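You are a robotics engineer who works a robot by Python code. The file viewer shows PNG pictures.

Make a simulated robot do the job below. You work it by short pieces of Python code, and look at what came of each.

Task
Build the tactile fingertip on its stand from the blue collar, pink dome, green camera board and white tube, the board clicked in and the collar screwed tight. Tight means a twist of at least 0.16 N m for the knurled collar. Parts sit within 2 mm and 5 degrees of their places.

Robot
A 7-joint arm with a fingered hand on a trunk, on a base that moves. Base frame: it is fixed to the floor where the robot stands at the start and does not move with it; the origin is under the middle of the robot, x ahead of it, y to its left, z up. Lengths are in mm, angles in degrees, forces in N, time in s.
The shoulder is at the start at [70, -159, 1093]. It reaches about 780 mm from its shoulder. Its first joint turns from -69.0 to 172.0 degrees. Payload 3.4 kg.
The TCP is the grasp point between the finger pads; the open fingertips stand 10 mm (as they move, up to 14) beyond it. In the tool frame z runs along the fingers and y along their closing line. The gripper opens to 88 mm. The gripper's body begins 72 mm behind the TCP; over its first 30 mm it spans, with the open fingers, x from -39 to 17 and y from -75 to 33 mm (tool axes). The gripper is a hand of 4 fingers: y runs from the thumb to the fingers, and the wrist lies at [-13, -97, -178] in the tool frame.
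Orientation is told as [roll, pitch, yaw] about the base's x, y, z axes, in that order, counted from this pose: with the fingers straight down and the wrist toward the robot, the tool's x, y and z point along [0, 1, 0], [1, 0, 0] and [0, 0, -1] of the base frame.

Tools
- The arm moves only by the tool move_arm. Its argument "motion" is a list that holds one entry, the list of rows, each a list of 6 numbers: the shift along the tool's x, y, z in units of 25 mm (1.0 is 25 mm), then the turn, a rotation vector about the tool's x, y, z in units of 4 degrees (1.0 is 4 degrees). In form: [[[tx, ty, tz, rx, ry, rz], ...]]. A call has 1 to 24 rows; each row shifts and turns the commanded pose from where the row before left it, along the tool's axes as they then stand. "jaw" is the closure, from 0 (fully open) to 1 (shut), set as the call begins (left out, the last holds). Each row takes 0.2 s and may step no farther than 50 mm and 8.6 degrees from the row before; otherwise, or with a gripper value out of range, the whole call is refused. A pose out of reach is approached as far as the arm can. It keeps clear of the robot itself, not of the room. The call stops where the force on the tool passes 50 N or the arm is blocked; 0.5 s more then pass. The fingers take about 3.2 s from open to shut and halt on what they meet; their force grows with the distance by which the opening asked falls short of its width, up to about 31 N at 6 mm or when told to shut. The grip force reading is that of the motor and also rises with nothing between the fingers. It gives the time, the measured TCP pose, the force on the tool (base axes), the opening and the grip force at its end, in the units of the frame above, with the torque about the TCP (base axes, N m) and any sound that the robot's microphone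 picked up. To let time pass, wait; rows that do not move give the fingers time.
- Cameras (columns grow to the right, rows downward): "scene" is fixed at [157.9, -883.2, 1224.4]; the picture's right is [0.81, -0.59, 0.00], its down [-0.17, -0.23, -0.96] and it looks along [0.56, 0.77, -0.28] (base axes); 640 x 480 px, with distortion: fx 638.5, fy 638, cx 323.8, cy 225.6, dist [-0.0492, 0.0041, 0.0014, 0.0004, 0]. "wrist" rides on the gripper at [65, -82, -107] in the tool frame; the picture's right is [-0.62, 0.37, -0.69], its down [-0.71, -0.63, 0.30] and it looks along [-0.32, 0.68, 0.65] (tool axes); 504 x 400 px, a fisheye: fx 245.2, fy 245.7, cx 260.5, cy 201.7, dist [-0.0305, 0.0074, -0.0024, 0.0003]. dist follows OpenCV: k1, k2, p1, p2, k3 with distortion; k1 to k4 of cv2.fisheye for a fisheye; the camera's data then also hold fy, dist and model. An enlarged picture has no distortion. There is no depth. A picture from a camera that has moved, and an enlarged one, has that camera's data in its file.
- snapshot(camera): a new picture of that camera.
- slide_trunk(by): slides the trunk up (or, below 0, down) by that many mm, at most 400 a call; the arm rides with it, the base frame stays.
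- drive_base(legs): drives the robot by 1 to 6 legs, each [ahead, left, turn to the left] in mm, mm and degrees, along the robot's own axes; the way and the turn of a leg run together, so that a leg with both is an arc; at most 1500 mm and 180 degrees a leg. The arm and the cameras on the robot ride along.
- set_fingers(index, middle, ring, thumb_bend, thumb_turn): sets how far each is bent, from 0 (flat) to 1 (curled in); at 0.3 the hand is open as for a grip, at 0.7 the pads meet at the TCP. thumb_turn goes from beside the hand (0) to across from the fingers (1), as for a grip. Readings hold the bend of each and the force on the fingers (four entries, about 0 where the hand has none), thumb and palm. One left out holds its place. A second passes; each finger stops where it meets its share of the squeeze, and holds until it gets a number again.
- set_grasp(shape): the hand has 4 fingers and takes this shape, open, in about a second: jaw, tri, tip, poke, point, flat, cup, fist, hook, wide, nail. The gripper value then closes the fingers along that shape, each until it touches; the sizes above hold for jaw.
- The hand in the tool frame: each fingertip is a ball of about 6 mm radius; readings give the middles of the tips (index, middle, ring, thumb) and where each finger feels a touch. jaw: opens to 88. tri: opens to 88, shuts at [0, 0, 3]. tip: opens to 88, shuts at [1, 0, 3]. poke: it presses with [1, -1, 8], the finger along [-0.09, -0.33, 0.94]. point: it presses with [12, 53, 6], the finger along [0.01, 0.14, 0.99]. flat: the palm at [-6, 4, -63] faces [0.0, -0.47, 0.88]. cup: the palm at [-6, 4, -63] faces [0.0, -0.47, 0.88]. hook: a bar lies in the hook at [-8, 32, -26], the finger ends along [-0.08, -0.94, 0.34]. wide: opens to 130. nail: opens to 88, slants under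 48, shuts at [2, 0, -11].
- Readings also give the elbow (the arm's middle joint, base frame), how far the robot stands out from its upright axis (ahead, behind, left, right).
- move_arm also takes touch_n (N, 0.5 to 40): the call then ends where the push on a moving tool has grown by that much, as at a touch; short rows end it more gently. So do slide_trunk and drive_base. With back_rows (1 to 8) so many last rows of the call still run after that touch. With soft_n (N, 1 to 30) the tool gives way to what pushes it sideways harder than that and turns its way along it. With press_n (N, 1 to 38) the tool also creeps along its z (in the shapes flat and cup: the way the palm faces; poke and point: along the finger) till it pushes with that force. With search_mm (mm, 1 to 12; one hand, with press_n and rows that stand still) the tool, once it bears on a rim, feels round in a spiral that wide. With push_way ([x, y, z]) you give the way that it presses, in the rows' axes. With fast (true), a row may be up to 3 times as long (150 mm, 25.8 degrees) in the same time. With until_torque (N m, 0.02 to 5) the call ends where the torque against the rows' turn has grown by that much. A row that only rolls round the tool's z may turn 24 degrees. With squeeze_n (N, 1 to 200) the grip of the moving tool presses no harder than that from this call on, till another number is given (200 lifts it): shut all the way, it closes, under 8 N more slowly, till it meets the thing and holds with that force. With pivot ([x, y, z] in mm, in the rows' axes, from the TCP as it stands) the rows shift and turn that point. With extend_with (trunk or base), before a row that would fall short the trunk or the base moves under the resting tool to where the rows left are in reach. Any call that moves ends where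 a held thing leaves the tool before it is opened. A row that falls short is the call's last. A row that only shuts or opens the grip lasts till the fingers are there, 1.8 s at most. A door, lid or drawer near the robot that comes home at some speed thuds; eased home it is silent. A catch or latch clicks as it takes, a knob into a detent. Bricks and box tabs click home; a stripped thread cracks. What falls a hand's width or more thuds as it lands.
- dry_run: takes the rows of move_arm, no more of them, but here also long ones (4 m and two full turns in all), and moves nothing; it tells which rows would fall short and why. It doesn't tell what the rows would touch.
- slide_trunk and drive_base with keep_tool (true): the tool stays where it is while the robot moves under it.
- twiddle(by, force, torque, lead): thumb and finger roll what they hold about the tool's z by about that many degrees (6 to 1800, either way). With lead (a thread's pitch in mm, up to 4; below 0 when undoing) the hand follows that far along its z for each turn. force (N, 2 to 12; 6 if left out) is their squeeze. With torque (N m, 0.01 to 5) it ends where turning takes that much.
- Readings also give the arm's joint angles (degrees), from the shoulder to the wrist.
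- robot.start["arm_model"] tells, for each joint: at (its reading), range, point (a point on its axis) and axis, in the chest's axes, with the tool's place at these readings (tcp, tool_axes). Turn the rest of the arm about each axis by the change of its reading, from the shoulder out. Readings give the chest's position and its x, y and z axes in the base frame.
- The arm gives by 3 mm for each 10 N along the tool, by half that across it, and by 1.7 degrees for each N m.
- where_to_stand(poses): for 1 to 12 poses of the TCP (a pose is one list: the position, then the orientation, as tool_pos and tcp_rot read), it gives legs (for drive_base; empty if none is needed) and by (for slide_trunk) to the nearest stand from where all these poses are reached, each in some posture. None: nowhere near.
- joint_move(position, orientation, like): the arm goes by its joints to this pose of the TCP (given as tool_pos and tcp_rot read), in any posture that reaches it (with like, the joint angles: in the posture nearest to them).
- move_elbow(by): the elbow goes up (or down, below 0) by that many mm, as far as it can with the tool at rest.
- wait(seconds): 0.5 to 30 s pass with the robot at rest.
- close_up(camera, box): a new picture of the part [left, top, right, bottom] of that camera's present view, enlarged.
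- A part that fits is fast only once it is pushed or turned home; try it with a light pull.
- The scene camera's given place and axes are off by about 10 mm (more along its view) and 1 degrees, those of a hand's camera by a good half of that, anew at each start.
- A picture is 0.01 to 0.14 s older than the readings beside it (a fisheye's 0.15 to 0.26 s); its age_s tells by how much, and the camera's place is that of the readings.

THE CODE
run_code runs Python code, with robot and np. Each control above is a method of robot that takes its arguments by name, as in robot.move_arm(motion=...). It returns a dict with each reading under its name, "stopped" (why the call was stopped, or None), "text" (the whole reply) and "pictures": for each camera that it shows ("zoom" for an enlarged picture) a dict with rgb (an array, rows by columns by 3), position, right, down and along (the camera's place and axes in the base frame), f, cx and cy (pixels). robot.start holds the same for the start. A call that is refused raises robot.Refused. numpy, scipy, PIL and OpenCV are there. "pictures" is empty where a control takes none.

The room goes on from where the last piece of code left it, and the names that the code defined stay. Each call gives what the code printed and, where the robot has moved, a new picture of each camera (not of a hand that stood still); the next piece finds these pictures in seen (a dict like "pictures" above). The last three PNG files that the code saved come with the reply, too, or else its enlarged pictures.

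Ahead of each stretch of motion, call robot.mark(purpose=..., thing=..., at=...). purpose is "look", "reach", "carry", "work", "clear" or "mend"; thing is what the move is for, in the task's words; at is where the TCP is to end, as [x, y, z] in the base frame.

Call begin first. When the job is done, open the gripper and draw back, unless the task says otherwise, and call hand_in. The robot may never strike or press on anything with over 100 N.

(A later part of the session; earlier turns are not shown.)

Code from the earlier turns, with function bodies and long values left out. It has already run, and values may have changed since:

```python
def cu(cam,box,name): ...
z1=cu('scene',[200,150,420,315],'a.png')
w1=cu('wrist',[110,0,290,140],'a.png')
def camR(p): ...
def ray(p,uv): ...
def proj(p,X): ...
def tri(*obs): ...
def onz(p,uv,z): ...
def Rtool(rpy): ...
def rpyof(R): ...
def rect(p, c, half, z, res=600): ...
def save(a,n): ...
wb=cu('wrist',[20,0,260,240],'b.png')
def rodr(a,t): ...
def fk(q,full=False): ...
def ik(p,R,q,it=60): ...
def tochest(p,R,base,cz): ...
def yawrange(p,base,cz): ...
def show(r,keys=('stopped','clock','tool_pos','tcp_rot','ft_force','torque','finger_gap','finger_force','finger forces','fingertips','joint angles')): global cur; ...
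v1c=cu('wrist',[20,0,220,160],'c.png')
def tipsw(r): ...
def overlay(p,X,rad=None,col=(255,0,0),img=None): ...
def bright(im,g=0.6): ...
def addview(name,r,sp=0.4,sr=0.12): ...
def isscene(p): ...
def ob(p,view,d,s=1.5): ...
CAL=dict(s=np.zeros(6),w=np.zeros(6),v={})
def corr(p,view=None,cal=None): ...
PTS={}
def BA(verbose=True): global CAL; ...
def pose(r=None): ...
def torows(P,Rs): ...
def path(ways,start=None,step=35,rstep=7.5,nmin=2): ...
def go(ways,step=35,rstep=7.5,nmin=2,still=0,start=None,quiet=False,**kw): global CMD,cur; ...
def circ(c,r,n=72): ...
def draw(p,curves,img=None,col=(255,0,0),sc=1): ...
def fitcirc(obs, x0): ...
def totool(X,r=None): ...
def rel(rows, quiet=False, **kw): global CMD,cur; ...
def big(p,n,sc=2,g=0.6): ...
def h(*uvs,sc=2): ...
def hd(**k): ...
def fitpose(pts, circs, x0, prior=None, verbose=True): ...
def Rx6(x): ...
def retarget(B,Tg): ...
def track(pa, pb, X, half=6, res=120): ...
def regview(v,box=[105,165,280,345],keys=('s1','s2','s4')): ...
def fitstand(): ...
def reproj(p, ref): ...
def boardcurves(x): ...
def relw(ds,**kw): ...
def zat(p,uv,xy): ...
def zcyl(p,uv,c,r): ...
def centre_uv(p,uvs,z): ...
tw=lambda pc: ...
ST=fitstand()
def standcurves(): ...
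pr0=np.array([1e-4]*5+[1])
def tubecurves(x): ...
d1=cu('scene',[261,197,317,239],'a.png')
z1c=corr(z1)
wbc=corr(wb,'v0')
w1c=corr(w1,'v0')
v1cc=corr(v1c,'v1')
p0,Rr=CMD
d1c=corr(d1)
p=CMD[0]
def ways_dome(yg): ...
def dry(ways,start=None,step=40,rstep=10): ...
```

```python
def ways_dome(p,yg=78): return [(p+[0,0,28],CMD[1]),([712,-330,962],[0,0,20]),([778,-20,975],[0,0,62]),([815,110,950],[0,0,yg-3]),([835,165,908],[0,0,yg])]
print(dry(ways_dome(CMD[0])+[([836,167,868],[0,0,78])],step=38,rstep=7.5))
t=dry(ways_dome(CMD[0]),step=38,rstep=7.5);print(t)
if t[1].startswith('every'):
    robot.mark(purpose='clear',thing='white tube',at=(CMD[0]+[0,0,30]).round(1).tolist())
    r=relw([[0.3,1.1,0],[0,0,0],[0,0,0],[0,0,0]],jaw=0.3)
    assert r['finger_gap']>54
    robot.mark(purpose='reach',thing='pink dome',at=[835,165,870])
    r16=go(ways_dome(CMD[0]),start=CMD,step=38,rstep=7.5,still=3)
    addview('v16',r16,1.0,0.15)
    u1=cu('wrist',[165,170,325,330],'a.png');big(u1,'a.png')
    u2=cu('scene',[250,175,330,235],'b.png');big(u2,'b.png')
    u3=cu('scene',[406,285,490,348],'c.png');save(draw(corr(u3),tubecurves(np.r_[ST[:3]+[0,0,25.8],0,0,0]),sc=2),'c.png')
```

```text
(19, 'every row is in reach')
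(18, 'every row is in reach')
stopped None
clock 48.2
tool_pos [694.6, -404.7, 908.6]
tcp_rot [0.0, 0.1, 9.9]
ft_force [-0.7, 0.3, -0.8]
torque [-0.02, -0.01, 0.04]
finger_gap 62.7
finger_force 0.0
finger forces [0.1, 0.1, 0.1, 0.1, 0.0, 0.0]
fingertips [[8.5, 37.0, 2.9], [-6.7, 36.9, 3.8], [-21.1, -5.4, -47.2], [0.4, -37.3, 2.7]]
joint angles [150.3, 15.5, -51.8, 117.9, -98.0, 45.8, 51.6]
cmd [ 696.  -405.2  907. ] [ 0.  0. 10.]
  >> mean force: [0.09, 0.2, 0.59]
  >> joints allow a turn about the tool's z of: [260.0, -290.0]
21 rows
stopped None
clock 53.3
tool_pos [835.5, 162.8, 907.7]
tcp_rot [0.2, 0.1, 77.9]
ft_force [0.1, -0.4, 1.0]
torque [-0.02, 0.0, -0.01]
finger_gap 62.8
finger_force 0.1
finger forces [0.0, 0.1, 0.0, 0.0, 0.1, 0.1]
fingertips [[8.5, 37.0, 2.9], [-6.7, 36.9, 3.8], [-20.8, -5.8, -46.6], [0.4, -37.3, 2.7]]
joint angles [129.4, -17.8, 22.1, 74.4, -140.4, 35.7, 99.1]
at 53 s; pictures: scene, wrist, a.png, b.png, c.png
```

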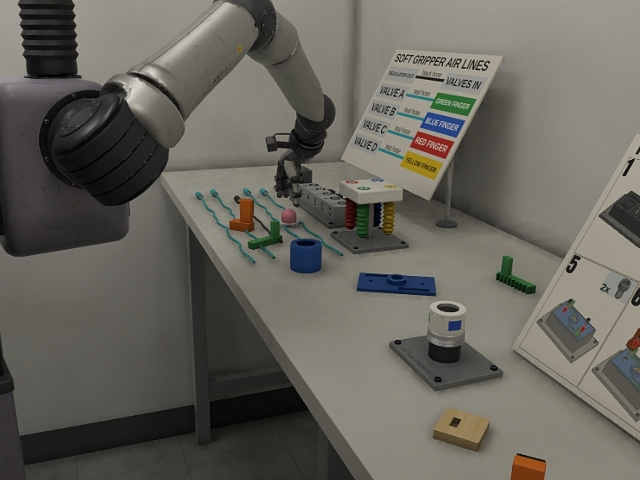

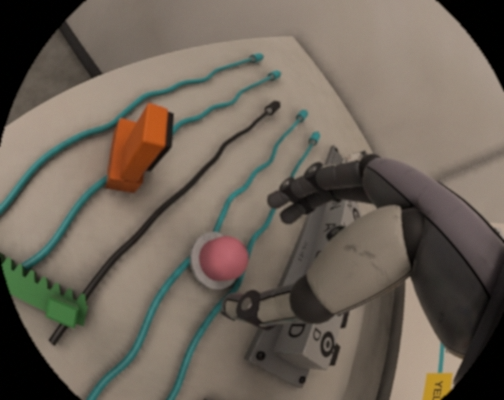

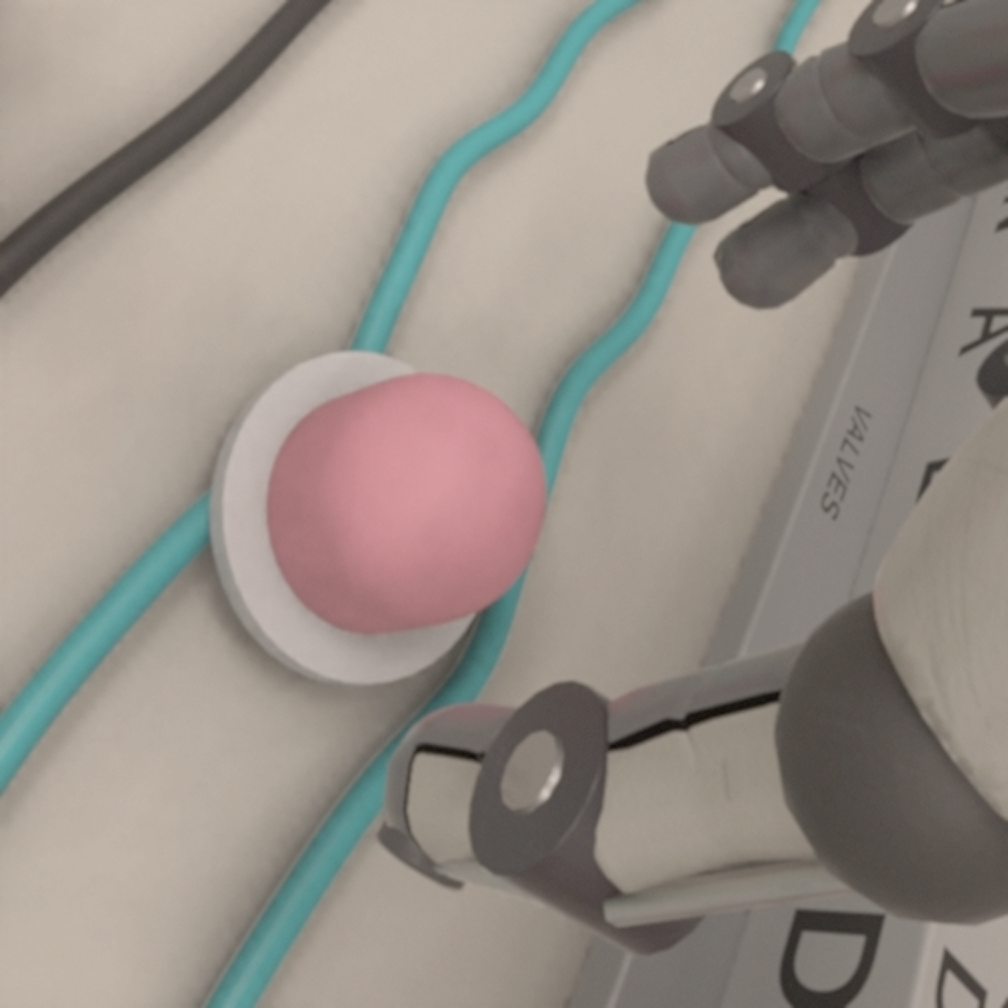

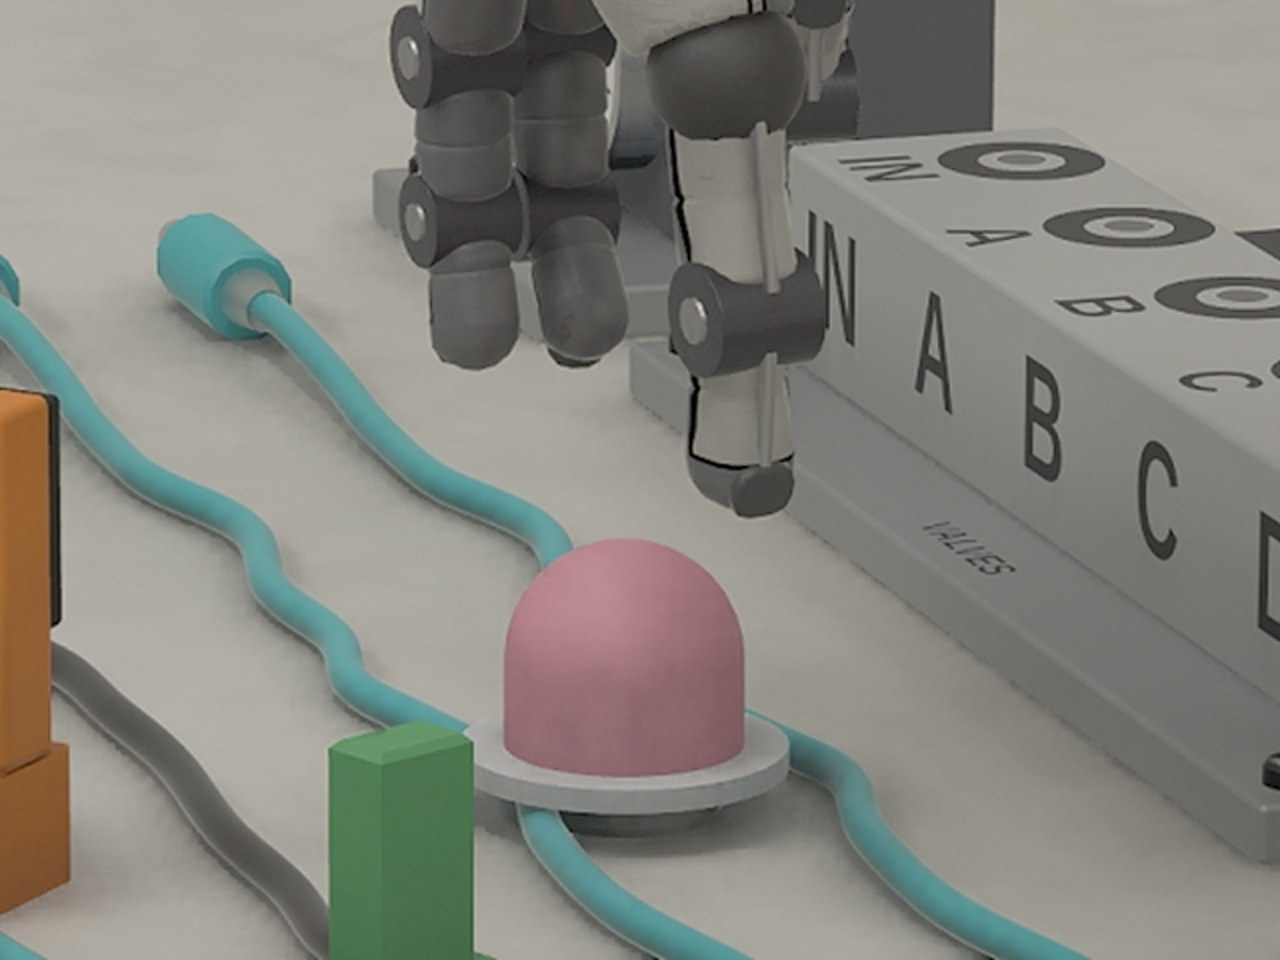

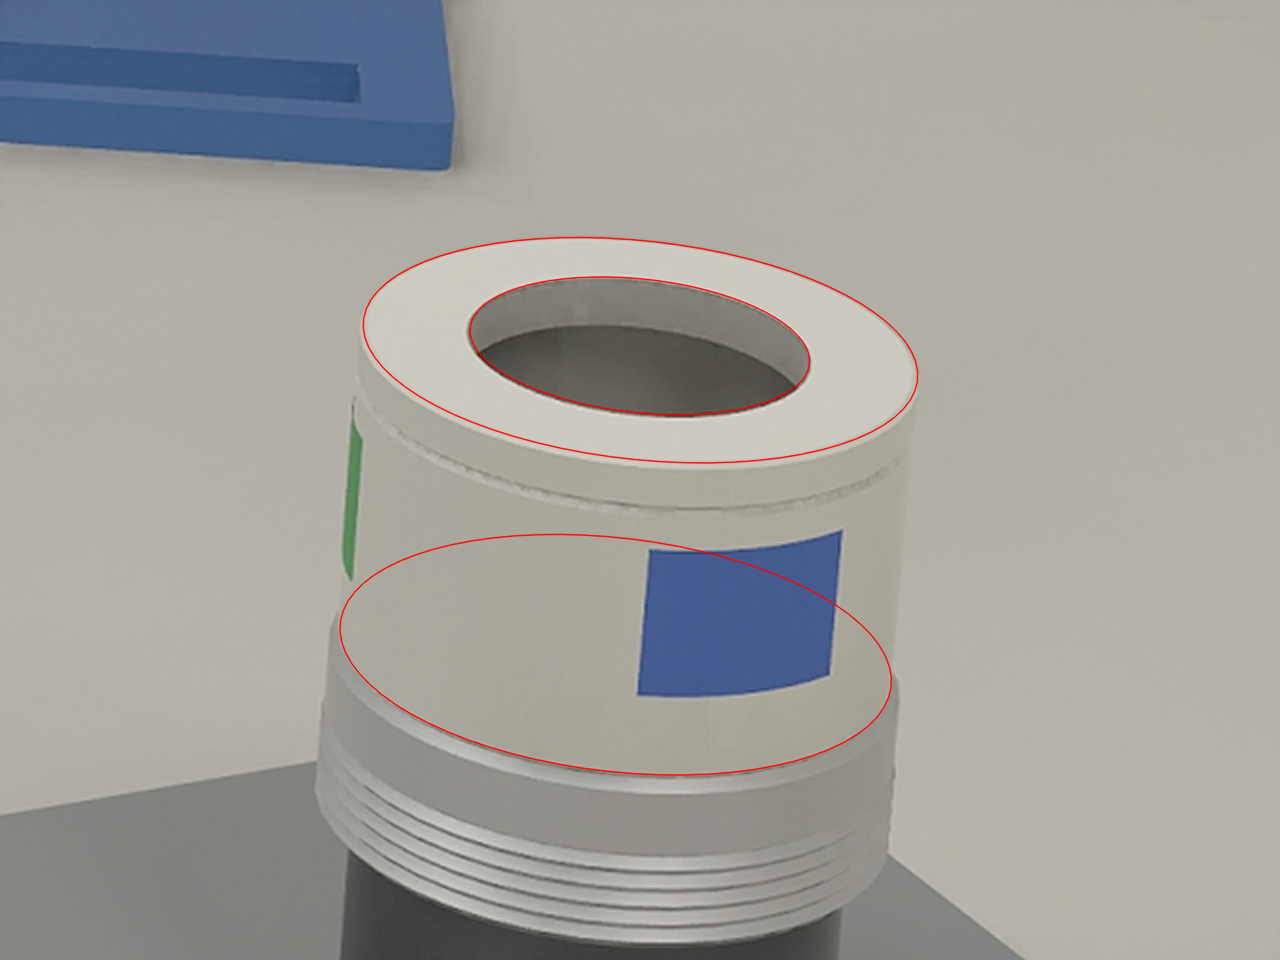

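```python
flw=h((221,510),(245,415),(300,361),(360,351),(410,368),(470,622),(420,670),(360,683),(290,655),(240,590))
fls=h((408,545),(440,594),(520,615),(640,625),(780,611),(860,579),(874,558),(840,523))
ob(u1,'v16',dict(dome=centre_uv(corr(u1),flw,858.5)),1.0);ob(d1,None,dict(dome=centre_uv(corr(d1),fls,858.5)),1.0)
ob(u1,'v16',hd(ih16=(747,84),th16=(531,771),ip16=(896,9)),1.0);ob(u2,None,hd(ih16=(414,220),th16=(692,320),ip16=(407,57)),1.0)
BA(False);ST=fitstand();print(CAL['s'],CAL['w'],CAL['v']['v16']);print({k:PTS[k].round(1) for k in('dome','collar','tube','g1','s1')})
print(totool(PTS['dome']),totool(PTS['ih16']),totool(PTS['th16']))
u1c=corr(u1,'v16');d1c=corr(d1)
print(fitcirc([(u1c,flw)],list(PTS['dome'])+[20]),fitcirc([(d1c,fls)],list(PTS['dome'])+[20]),zat(d1c,h((637,436))[0],PTS['dome'][:2]))
```

```text
circle [834.33 164.3  858.5   20.84] 0.37
circle [835.68 166.28 858.5   20.65] 0.18
pose [ 692.14 -401.6   893.2     0.28    0.13  -13.86] rms 0.14 max 0.33
[ 5.663 -3.047 21.755 -0.24  -0.311 -1.187] [-7.297  2.236 10.059  0.372 -0.176  0.122] [ 0.057 -0.045 -0.051 -0.004 -0.002 -0.001]
{'dome': array([833.7, 163.7, 859.6]), 'collar': array([732.3, -45.8, 891.2]), 'tube': array([1000.7, -192.3,  875.7]), 'g1': array([873.2,  60.9, 858.6]), 's1': array([ 667.3, -347. ,  859.5])}
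[ 1.79  0.6  48.07] [ 16.2   39.25 -11.43] [  8.98 -40.81 -16.69]
(array([833.72, 163.71, 859.64,  20.68]), np.float64(0.37)) (array([833.67, 163.71, 859.64,  20.6 ]), np.float64(0.18)) [833.56 163.8  870.63]
at 53 s; pictures: none, as the robot has not moved
```

```python
tgt=CMD[0]+CMD[1]@[0.8,0.1,36.4]
r=go([(tgt,CMD[1])],start=CMD,step=9,jaw=0.48,still=1)
assert abs(r['ft_force'][2])<3
print(totool(PTS['dome']))
u4=cu('wrist',[185,170,345,330],'a.png');big(u4,'a.png')
u5=cu('scene',[250,180,330,240],'b.png');big(u5,'b.png')
```

```text
7 rows
stopped None
clock 54.9
tool_pos [835.4, 166.2, 871.6]
tcp_rot [0.2, 0.1, 77.9]
ft_force [-0.6, -0.1, -0.6]
torque [0.0, -0.02, -0.01]
finger_gap 46.2
finger_force 0.0
finger forces [0.0, 0.0, 0.0, 0.1, 0.1, 0.0]
fingertips [[7.6, 28.1, 2.7], [-7.3, 28.9, 3.3], [-20.8, -5.8, -46.6], [0.7, -30.6, 2.9]]
joint angles [124.4, -18.5, 21.6, 73.3, -139.0, 32.4, 95.7]
[ 1.11 -2.76 11.97]
at 55 s; pictures: scene, wrist, a.png, b.png
```

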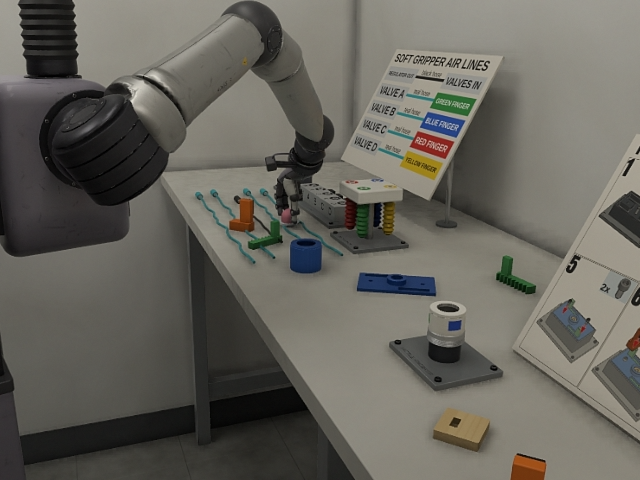

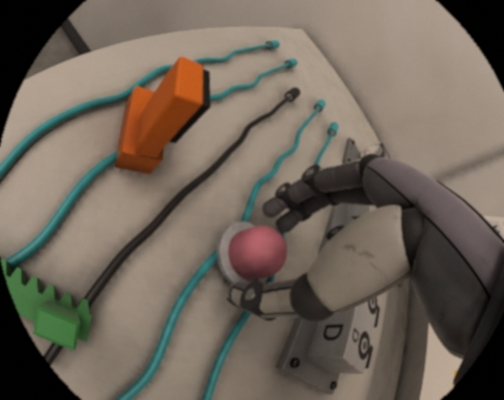

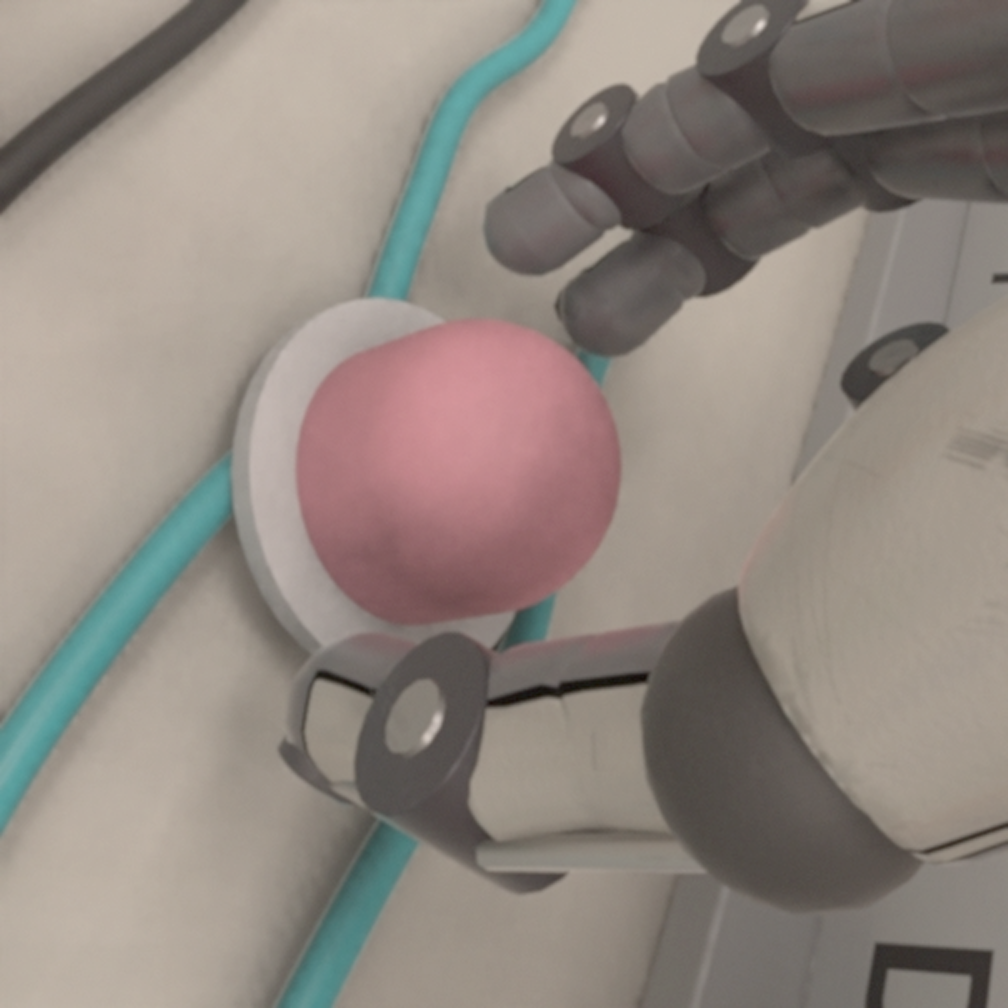

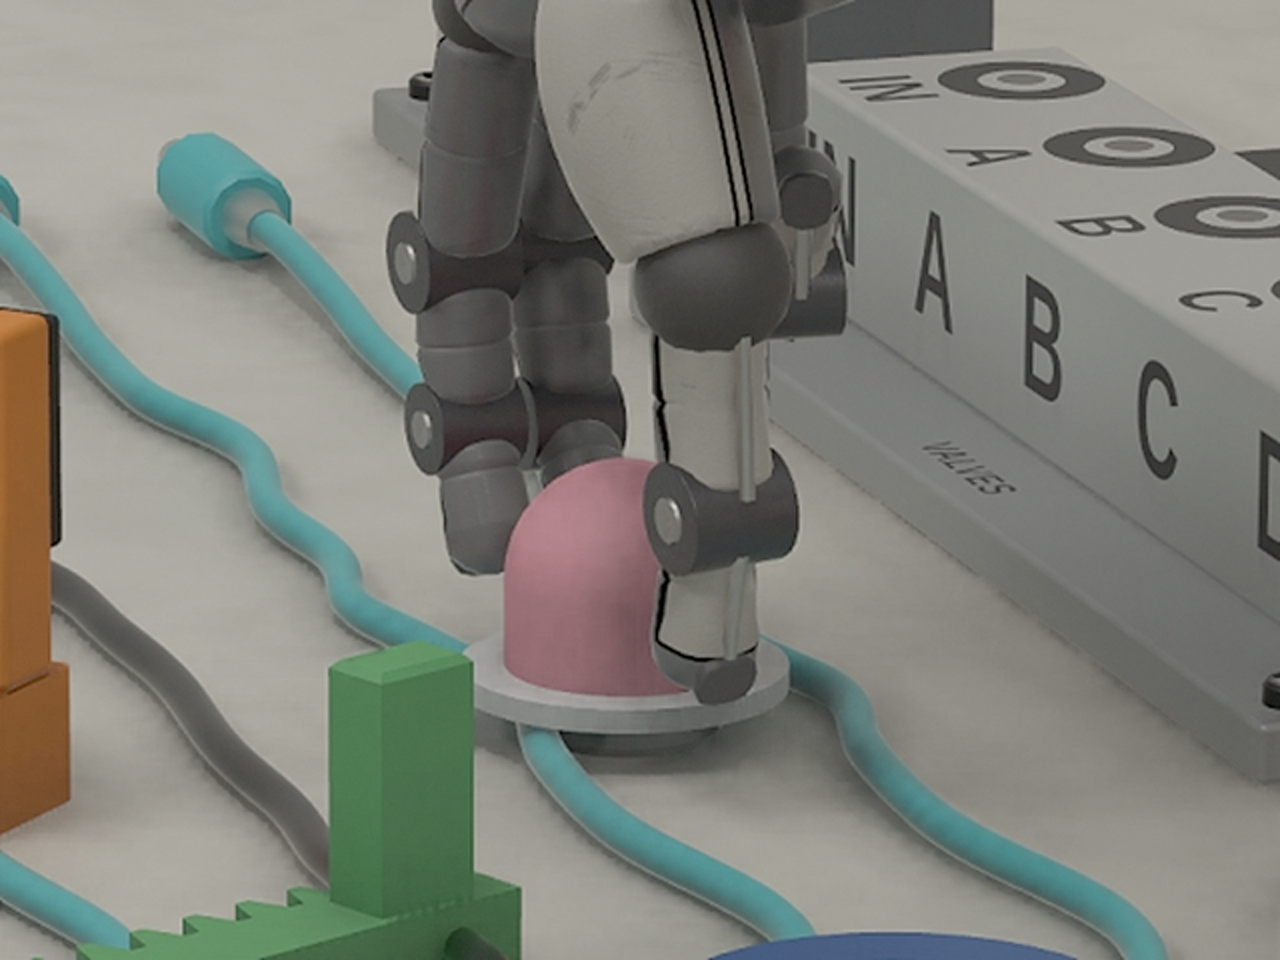

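```python
u4c=corr(u4);u5c=corr(u5)
fl=h((249,470),(272,365),(325,308),(380,297),(440,319),(268,565),(315,642))
dd=tri((u4c,centre_uv(u4c,fl,859.6)),(d1c,proj(d1c,PTS['dome'])[0]));print(dd,totool(dd[0]))
print(totool(tri((u4c,h((588,120))[0]),(u5c,h((421,428))[0]))[0]),totool(tri((u4c,h((414,717))[0]),(u5c,h((667,521))[0]))[0]))
e=totool(dd[0])
if abs(e[0]-1)<1.5 and abs(e[1])<3.5:
    r17=rel([[0,0,0]]*4,jaw=1,squeeze_n=10)
    u6=cu('wrist',[185,170,345,330],'a.png');big(u6,'a.png')
    u7=cu('scene',[250,180,330,240],'b.png');big(u7,'b.png')
```

```text
circle [833.4  163.24 859.6   20.35] 0.22
(array([833.3, 163.1, 859.8]), [0.0, 0.0]) [ 1.36 -3.45 11.81]
[ 15.64  31.72 -11.  ] [  8.23 -37.27 -16.31]
stopped None
clock 57.1
tool_pos [835.2, 166.2, 871.7]
tcp_rot [0.2, 0.1, 77.9]
ft_force [-0.6, -0.5, 0.7]
torque [0.02, -0.03, 0.0]
finger_gap 19.9
finger_force 10.2
finger forces [5.0, 4.4, 0.1, 0.0, 9.6, 0.0]
fingertips [[7.8, 15.4, 3.7], [-7.9, 16.0, 3.3], [-21.6, -6.0, -51.9], [0.2, -18.0, 2.5]]
joint angles [124.4, -18.5, 21.6, 73.4, -139.0, 32.4, 95.7]
cmd [834.2 165.3 871.6] [ 0.  0. 78.]
  >> mean force: [0.09, 0.05, 0.2]
  >> touch: [[5.5, 12.1, 4.3], [-7.2, 11.7, 3.7], -, [-0.3, -13.8, 2.6]]
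  >> joints allow a turn about the tool's z of: [10.0, -50.0]
at 57 s; pictures: scene, wrist, a.png, b.png
```

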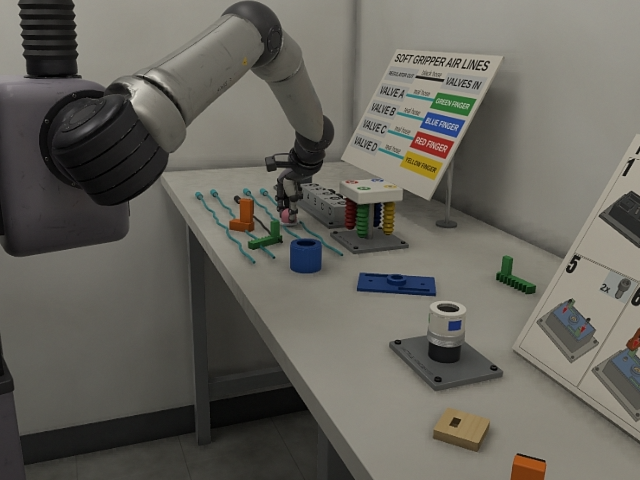

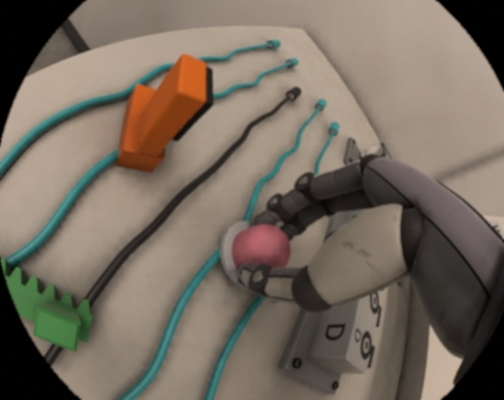

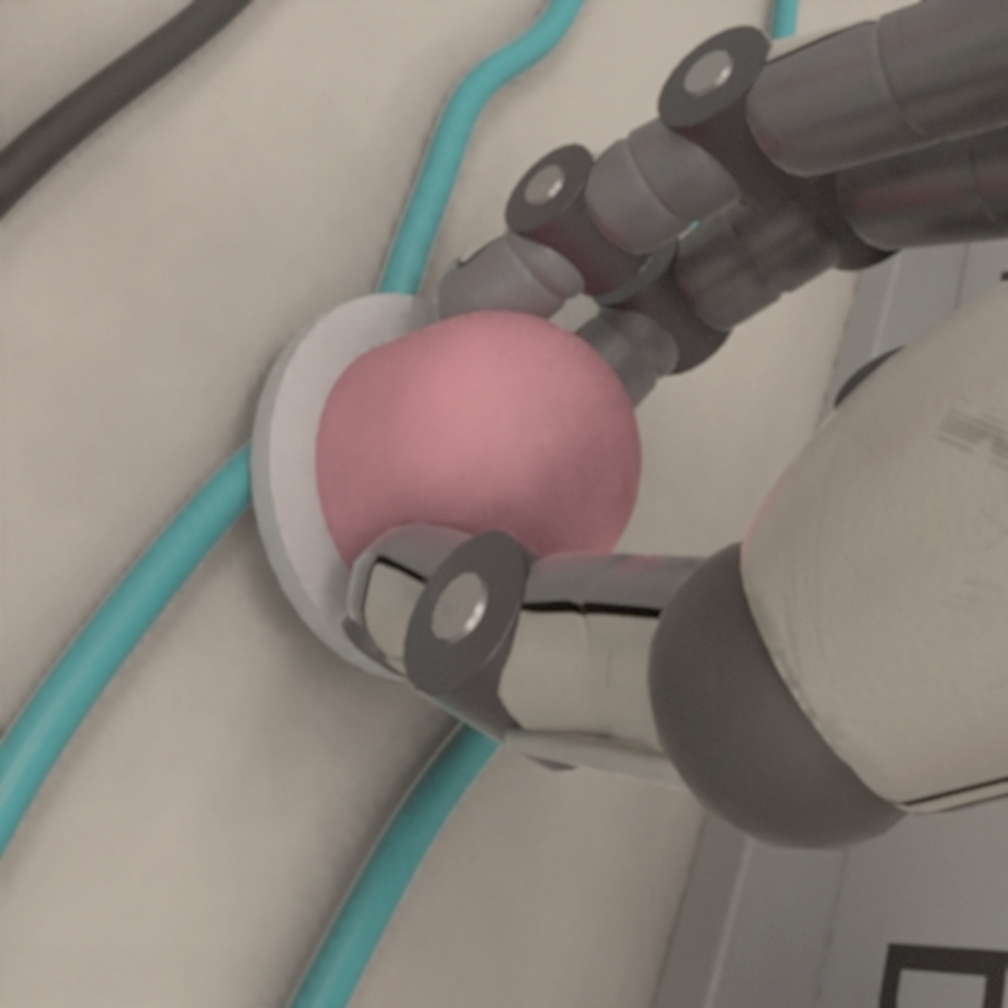

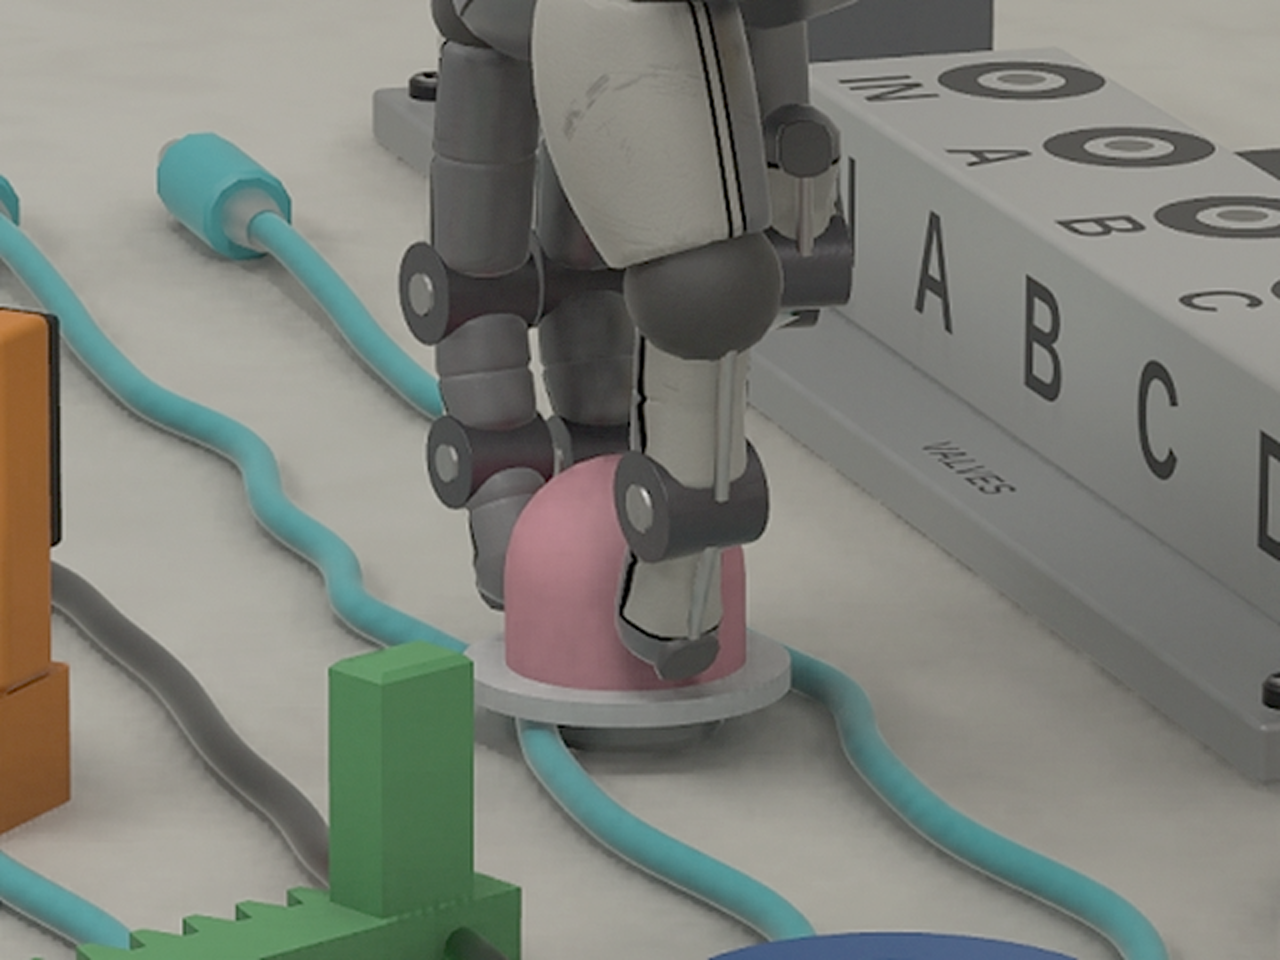

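```python
Rp=Rtool([0,0,20]);xy=(ST[:3]-Rp@[0.5,-1.7,0])[:2]+[0.8,-2.3];print(xy)
p=CMD[0]
ways=[(p+[0,-1,28],CMD[1]),([815,110,955],[0,0,75]),([778,-20,980],[0,0,62]),([xy[0]+12,xy[1]+50,972],[0,0,25]),([xy[0],xy[1],957],Rp),([xy[0],xy[1],945],Rp)]
t=dry(ways,step=33,rstep=7.5);print(t)
if t[1].startswith('every'):
    robot.mark(purpose='carry',thing='pink dome',at=[xy[0],xy[1],934])
    r18=go(ways,start=CMD,step=33,rstep=7.5,still=24-t[0])
    addview('v18',r18,1.0,0.15)
    x3=regview('v18',box=[100,165,290,355],keys=('s1','s2','s4'))
    x1=cu('wrist',[170,180,310,320],'a.png');big(x1,'a.png')
    x2=cu('scene',[406,265,490,328],'b.png');big(x2,'b.png')
```

```text
[ 694.712 -403.787]
(21, 'every row is in reach')
24 rows
stopped None
clock 62.7
tool_pos [694.3, -404.2, 947.9]
tcp_rot [0.0, 0.2, 19.9]
ft_force [-0.9, -0.2, 0.2]
torque [-0.01, 0.02, 0.0]
finger_gap 19.3
finger_force 7.2
finger forces [4.6, 3.5, 0.0, 0.1, 6.9, 0.1]
fingertips [[7.4, 15.0, 3.0], [-7.4, 15.5, 3.2], [-21.0, -3.9, -55.1], [-0.7, -18.9, 2.8]]
joint angles [152.5, 12.6, -55.0, 113.7, -109.7, 54.9, 55.7]
s1 [172.831 116.862] [0.252 0.756 0.   ] 0.96
s2 [238.582 378.284] [0.05  0.151 0.   ] 0.95
s4 [337.038  90.705] [0.151 0.454 0.   ] 0.96
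at 63 s; pictures: scene, wrist, c.png, a.png, b.png
```

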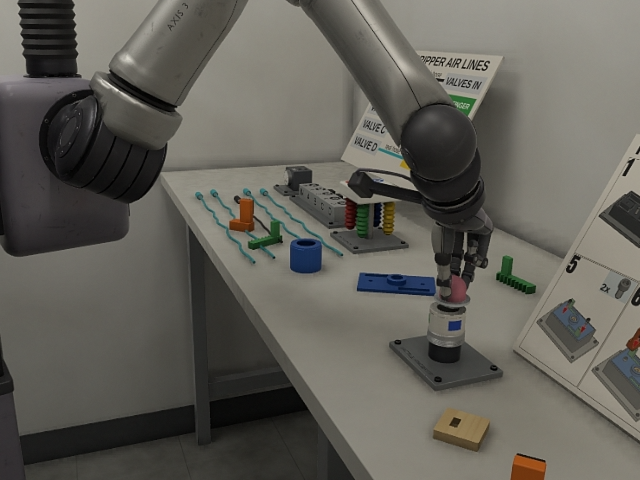

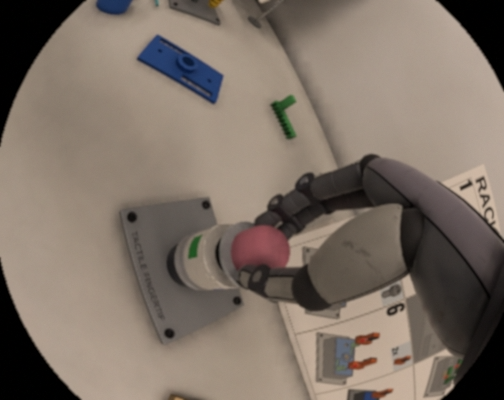

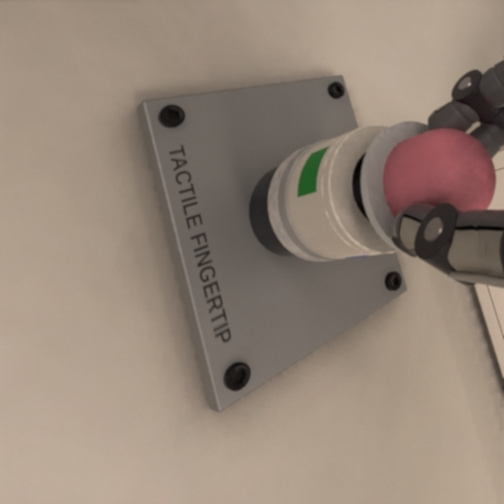

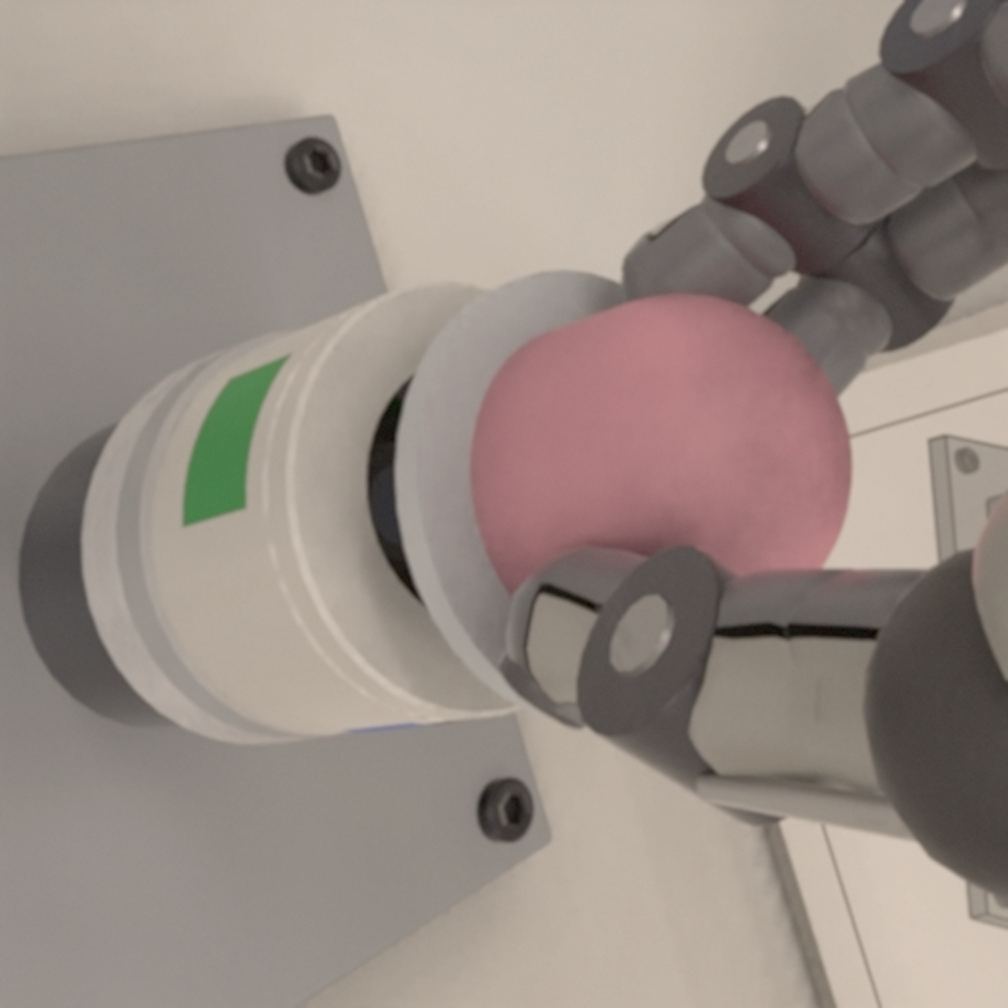

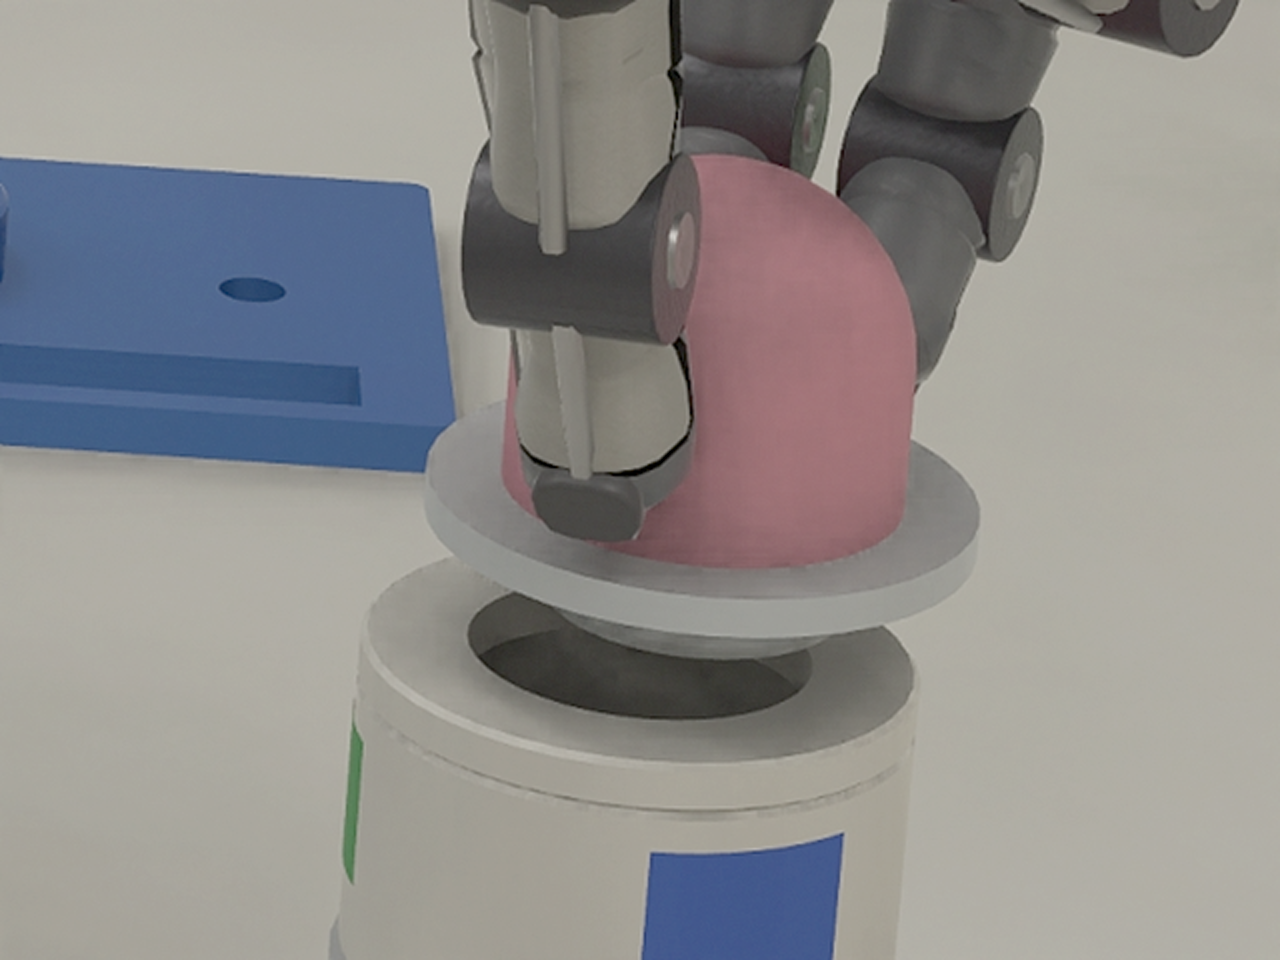

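```python
ob(x1,'v18',hd(s3=(511,809)),1.2)
BA(False);ST=fitstand();print(CAL['v']['v18'])
x1c=corr(x1,'v18');x2c=corr(x2)
dw=[(x1c,h((560,271),(620,284),(500,290),(412,450),(430,570),(470,645)),(0,0,0),20.6),(x1c,h((394,470),(410,570),(450,645),(490,686),(412,380)),(0,0,-3),20.6),(x1c,h((471,470),(485,545),(490,385)),(0,0,0),15)]
ds=[(x2c,h((426,470),(460,420),(500,402),(930,452),(979,515),(940,570),(850,593),(740,599),(600,581),(480,538)),(0,0,0),20.6),(x2c,h((940,602),(850,630),(740,637),(600,619),(480,575)),(0,0,-3),20.6),(x2c,h((520,505),(640,556),(740,566),(850,555)),(0,0,0),15)]
D18=fitpose([],dw+ds,[693,-404,935,0,0,0],pr0);print(totool(D18[:3]))
TB=fitcirc([(x2c,h((468,635),(500,680),(580,708),(680,719),(770,707),(811,668),(500,597))),(x1c,h((368,480),(380,420),(400,388),(385,550),(412,595)))],[692,-401,919,12.8]);print(TB)
def domecurves(x):
    R=Rx6(x);return [c@R.T+x[:3] for c in [circ((0,0,0),20.6),circ((0,0,-3),20.6),circ((0,0,0),15),circ((0,0,-9),11.5)]]
save(draw(x2c,domecurves(D18)+[circ(TB[0][:3],TB[0][3])],sc=2),'a.png');save(draw(x1c,domecurves(D18)+tubecurves(np.r_[TB[0][:3],0,0,0]),sc=2),'b.png')
```

```text
pose [ 692.16 -401.52  893.24    0.27    0.11  -13.87] rms 0.14 max 0.34
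[-0.057 -0.497 -0.414 -0.014 -0.011 -0.025]
pose [ 694.15 -404.9   933.01    0.18   -0.47    0.  ] rms 0.16 max 0.41
[-0.61 -0.33 14.89]
(array([ 692.3 , -401.63,  918.91,   12.84]), np.float64(0.59))
at 63 s; pictures: a.png, b.png
```

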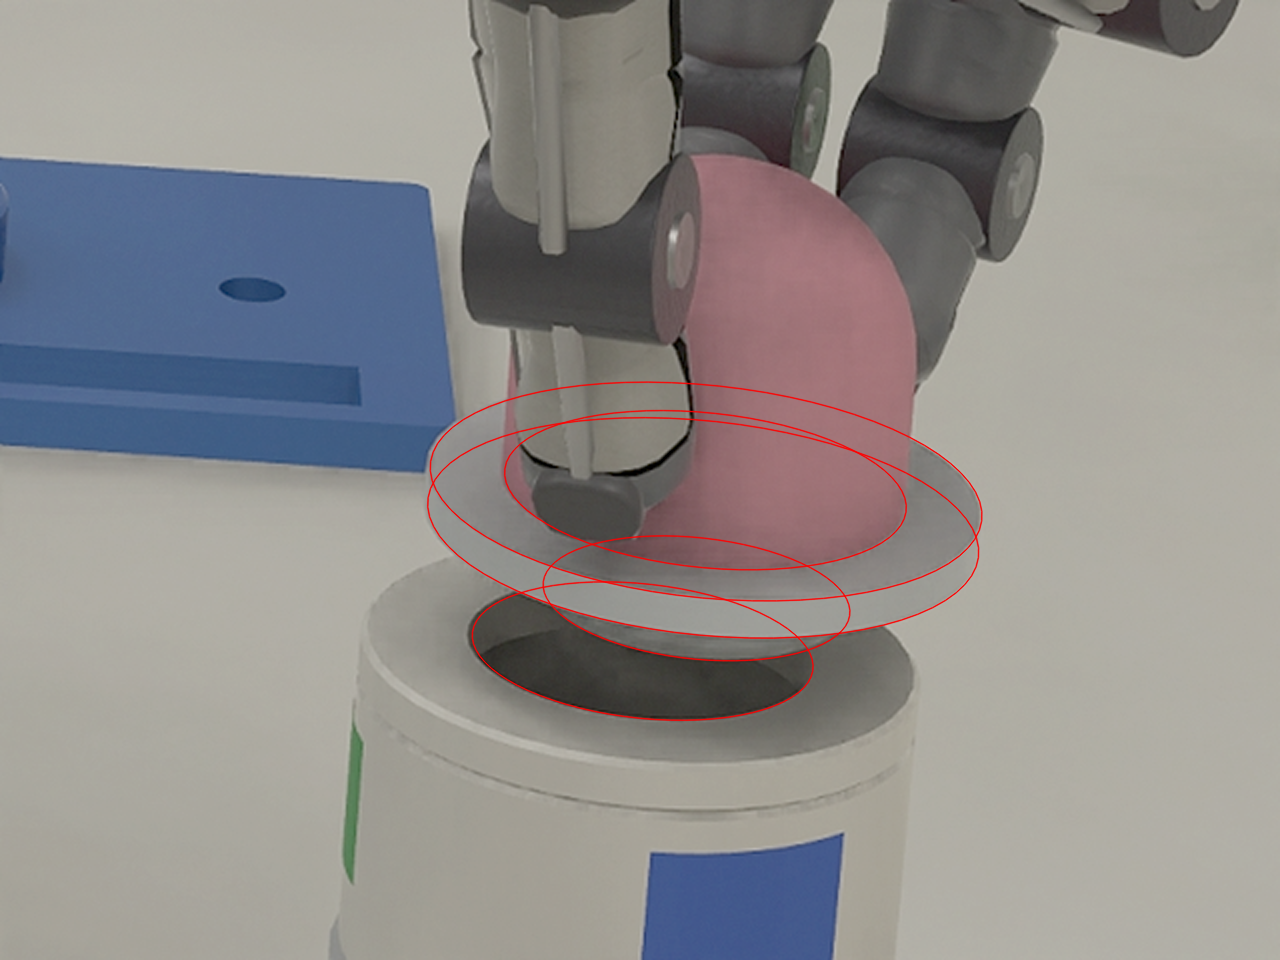

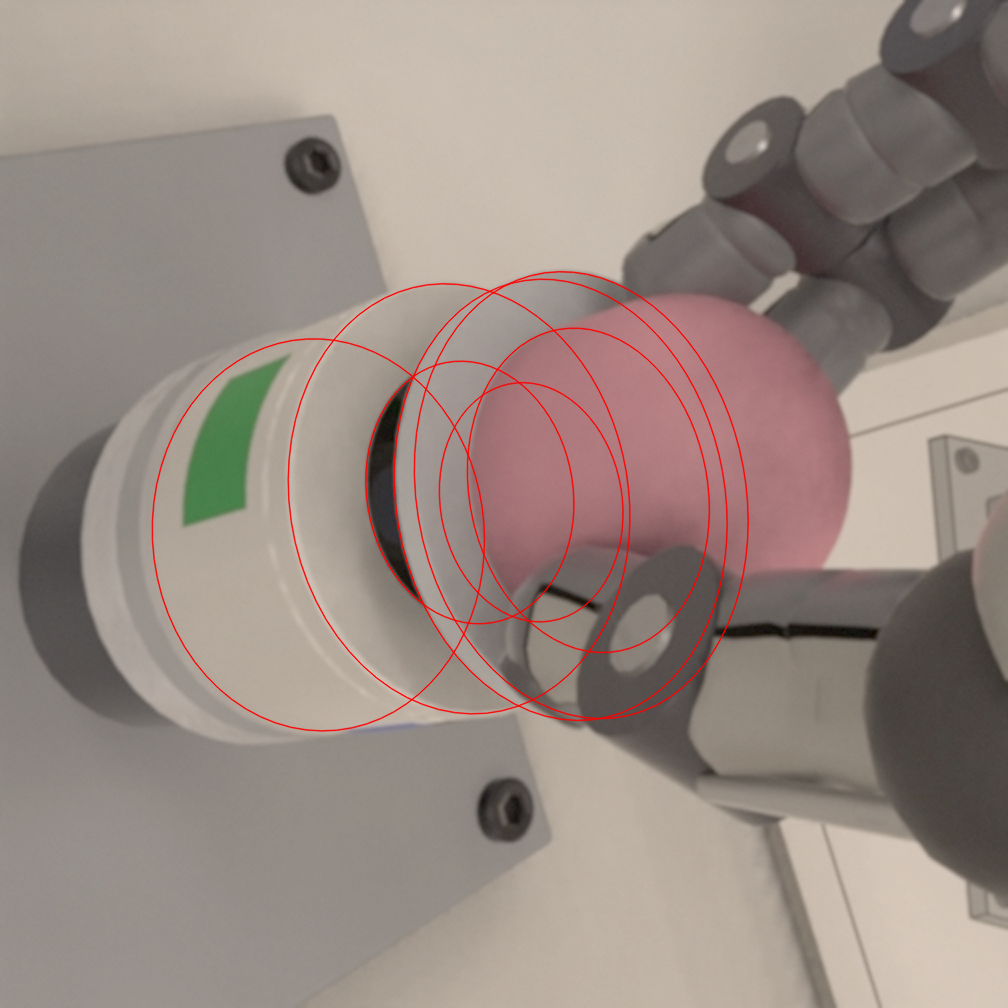

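```python
r19=relw([[-1.2,1.9,-0.6],[-0.9,1.4,-0.9]]+[[0,0,-1.1]]*10+[[0,0,0]]*3,touch_n=5)
y1=cu('wrist',[170,180,310,320],'a.png');big(y1,'a.png')
y2=cu('scene',[406,270,490,333],'b.png');save(draw(corr(y2),domecurves(np.r_[TB[0][:3]+[0,0,3],0,0,0])[:2],sc=2),'b.png')
```

```text
stopped None
clock 65.9
tool_pos [692.6, -399.4, 936.1]
tcp_rot [0.0, 0.1, 19.9]
ft_force [0.4, -1.6, 2.8]
torque [-0.03, 0.02, -0.03]
finger_gap 20.6
finger_force 10.4
finger forces [4.9, 4.7, 0.0, 0.0, 9.3, 0.0]
fingertips [[7.4, 15.0, 3.0], [-7.4, 16.3, 2.8], [-21.0, -3.9, -55.1], [-0.2, -18.8, 3.8]]
joint angles [152.1, 13.5, -54.1, 115.1, -108.0, 53.4, 53.3]
cmd [ 692.6 -400.5  932.5] [ 0.  0. 20.]
  >> mean force: [0.38, -0.86, 2.56]
  >> touch: [[5.7, 12.2, 4.2], [-6.6, 11.8, 4.9], -, [-0.2, -13.5, 3.1]]
  >> joints allow a turn about the tool's z of: [270.0, -210.0]
at 66 s; pictures: scene, wrist, a.png, b.png
```

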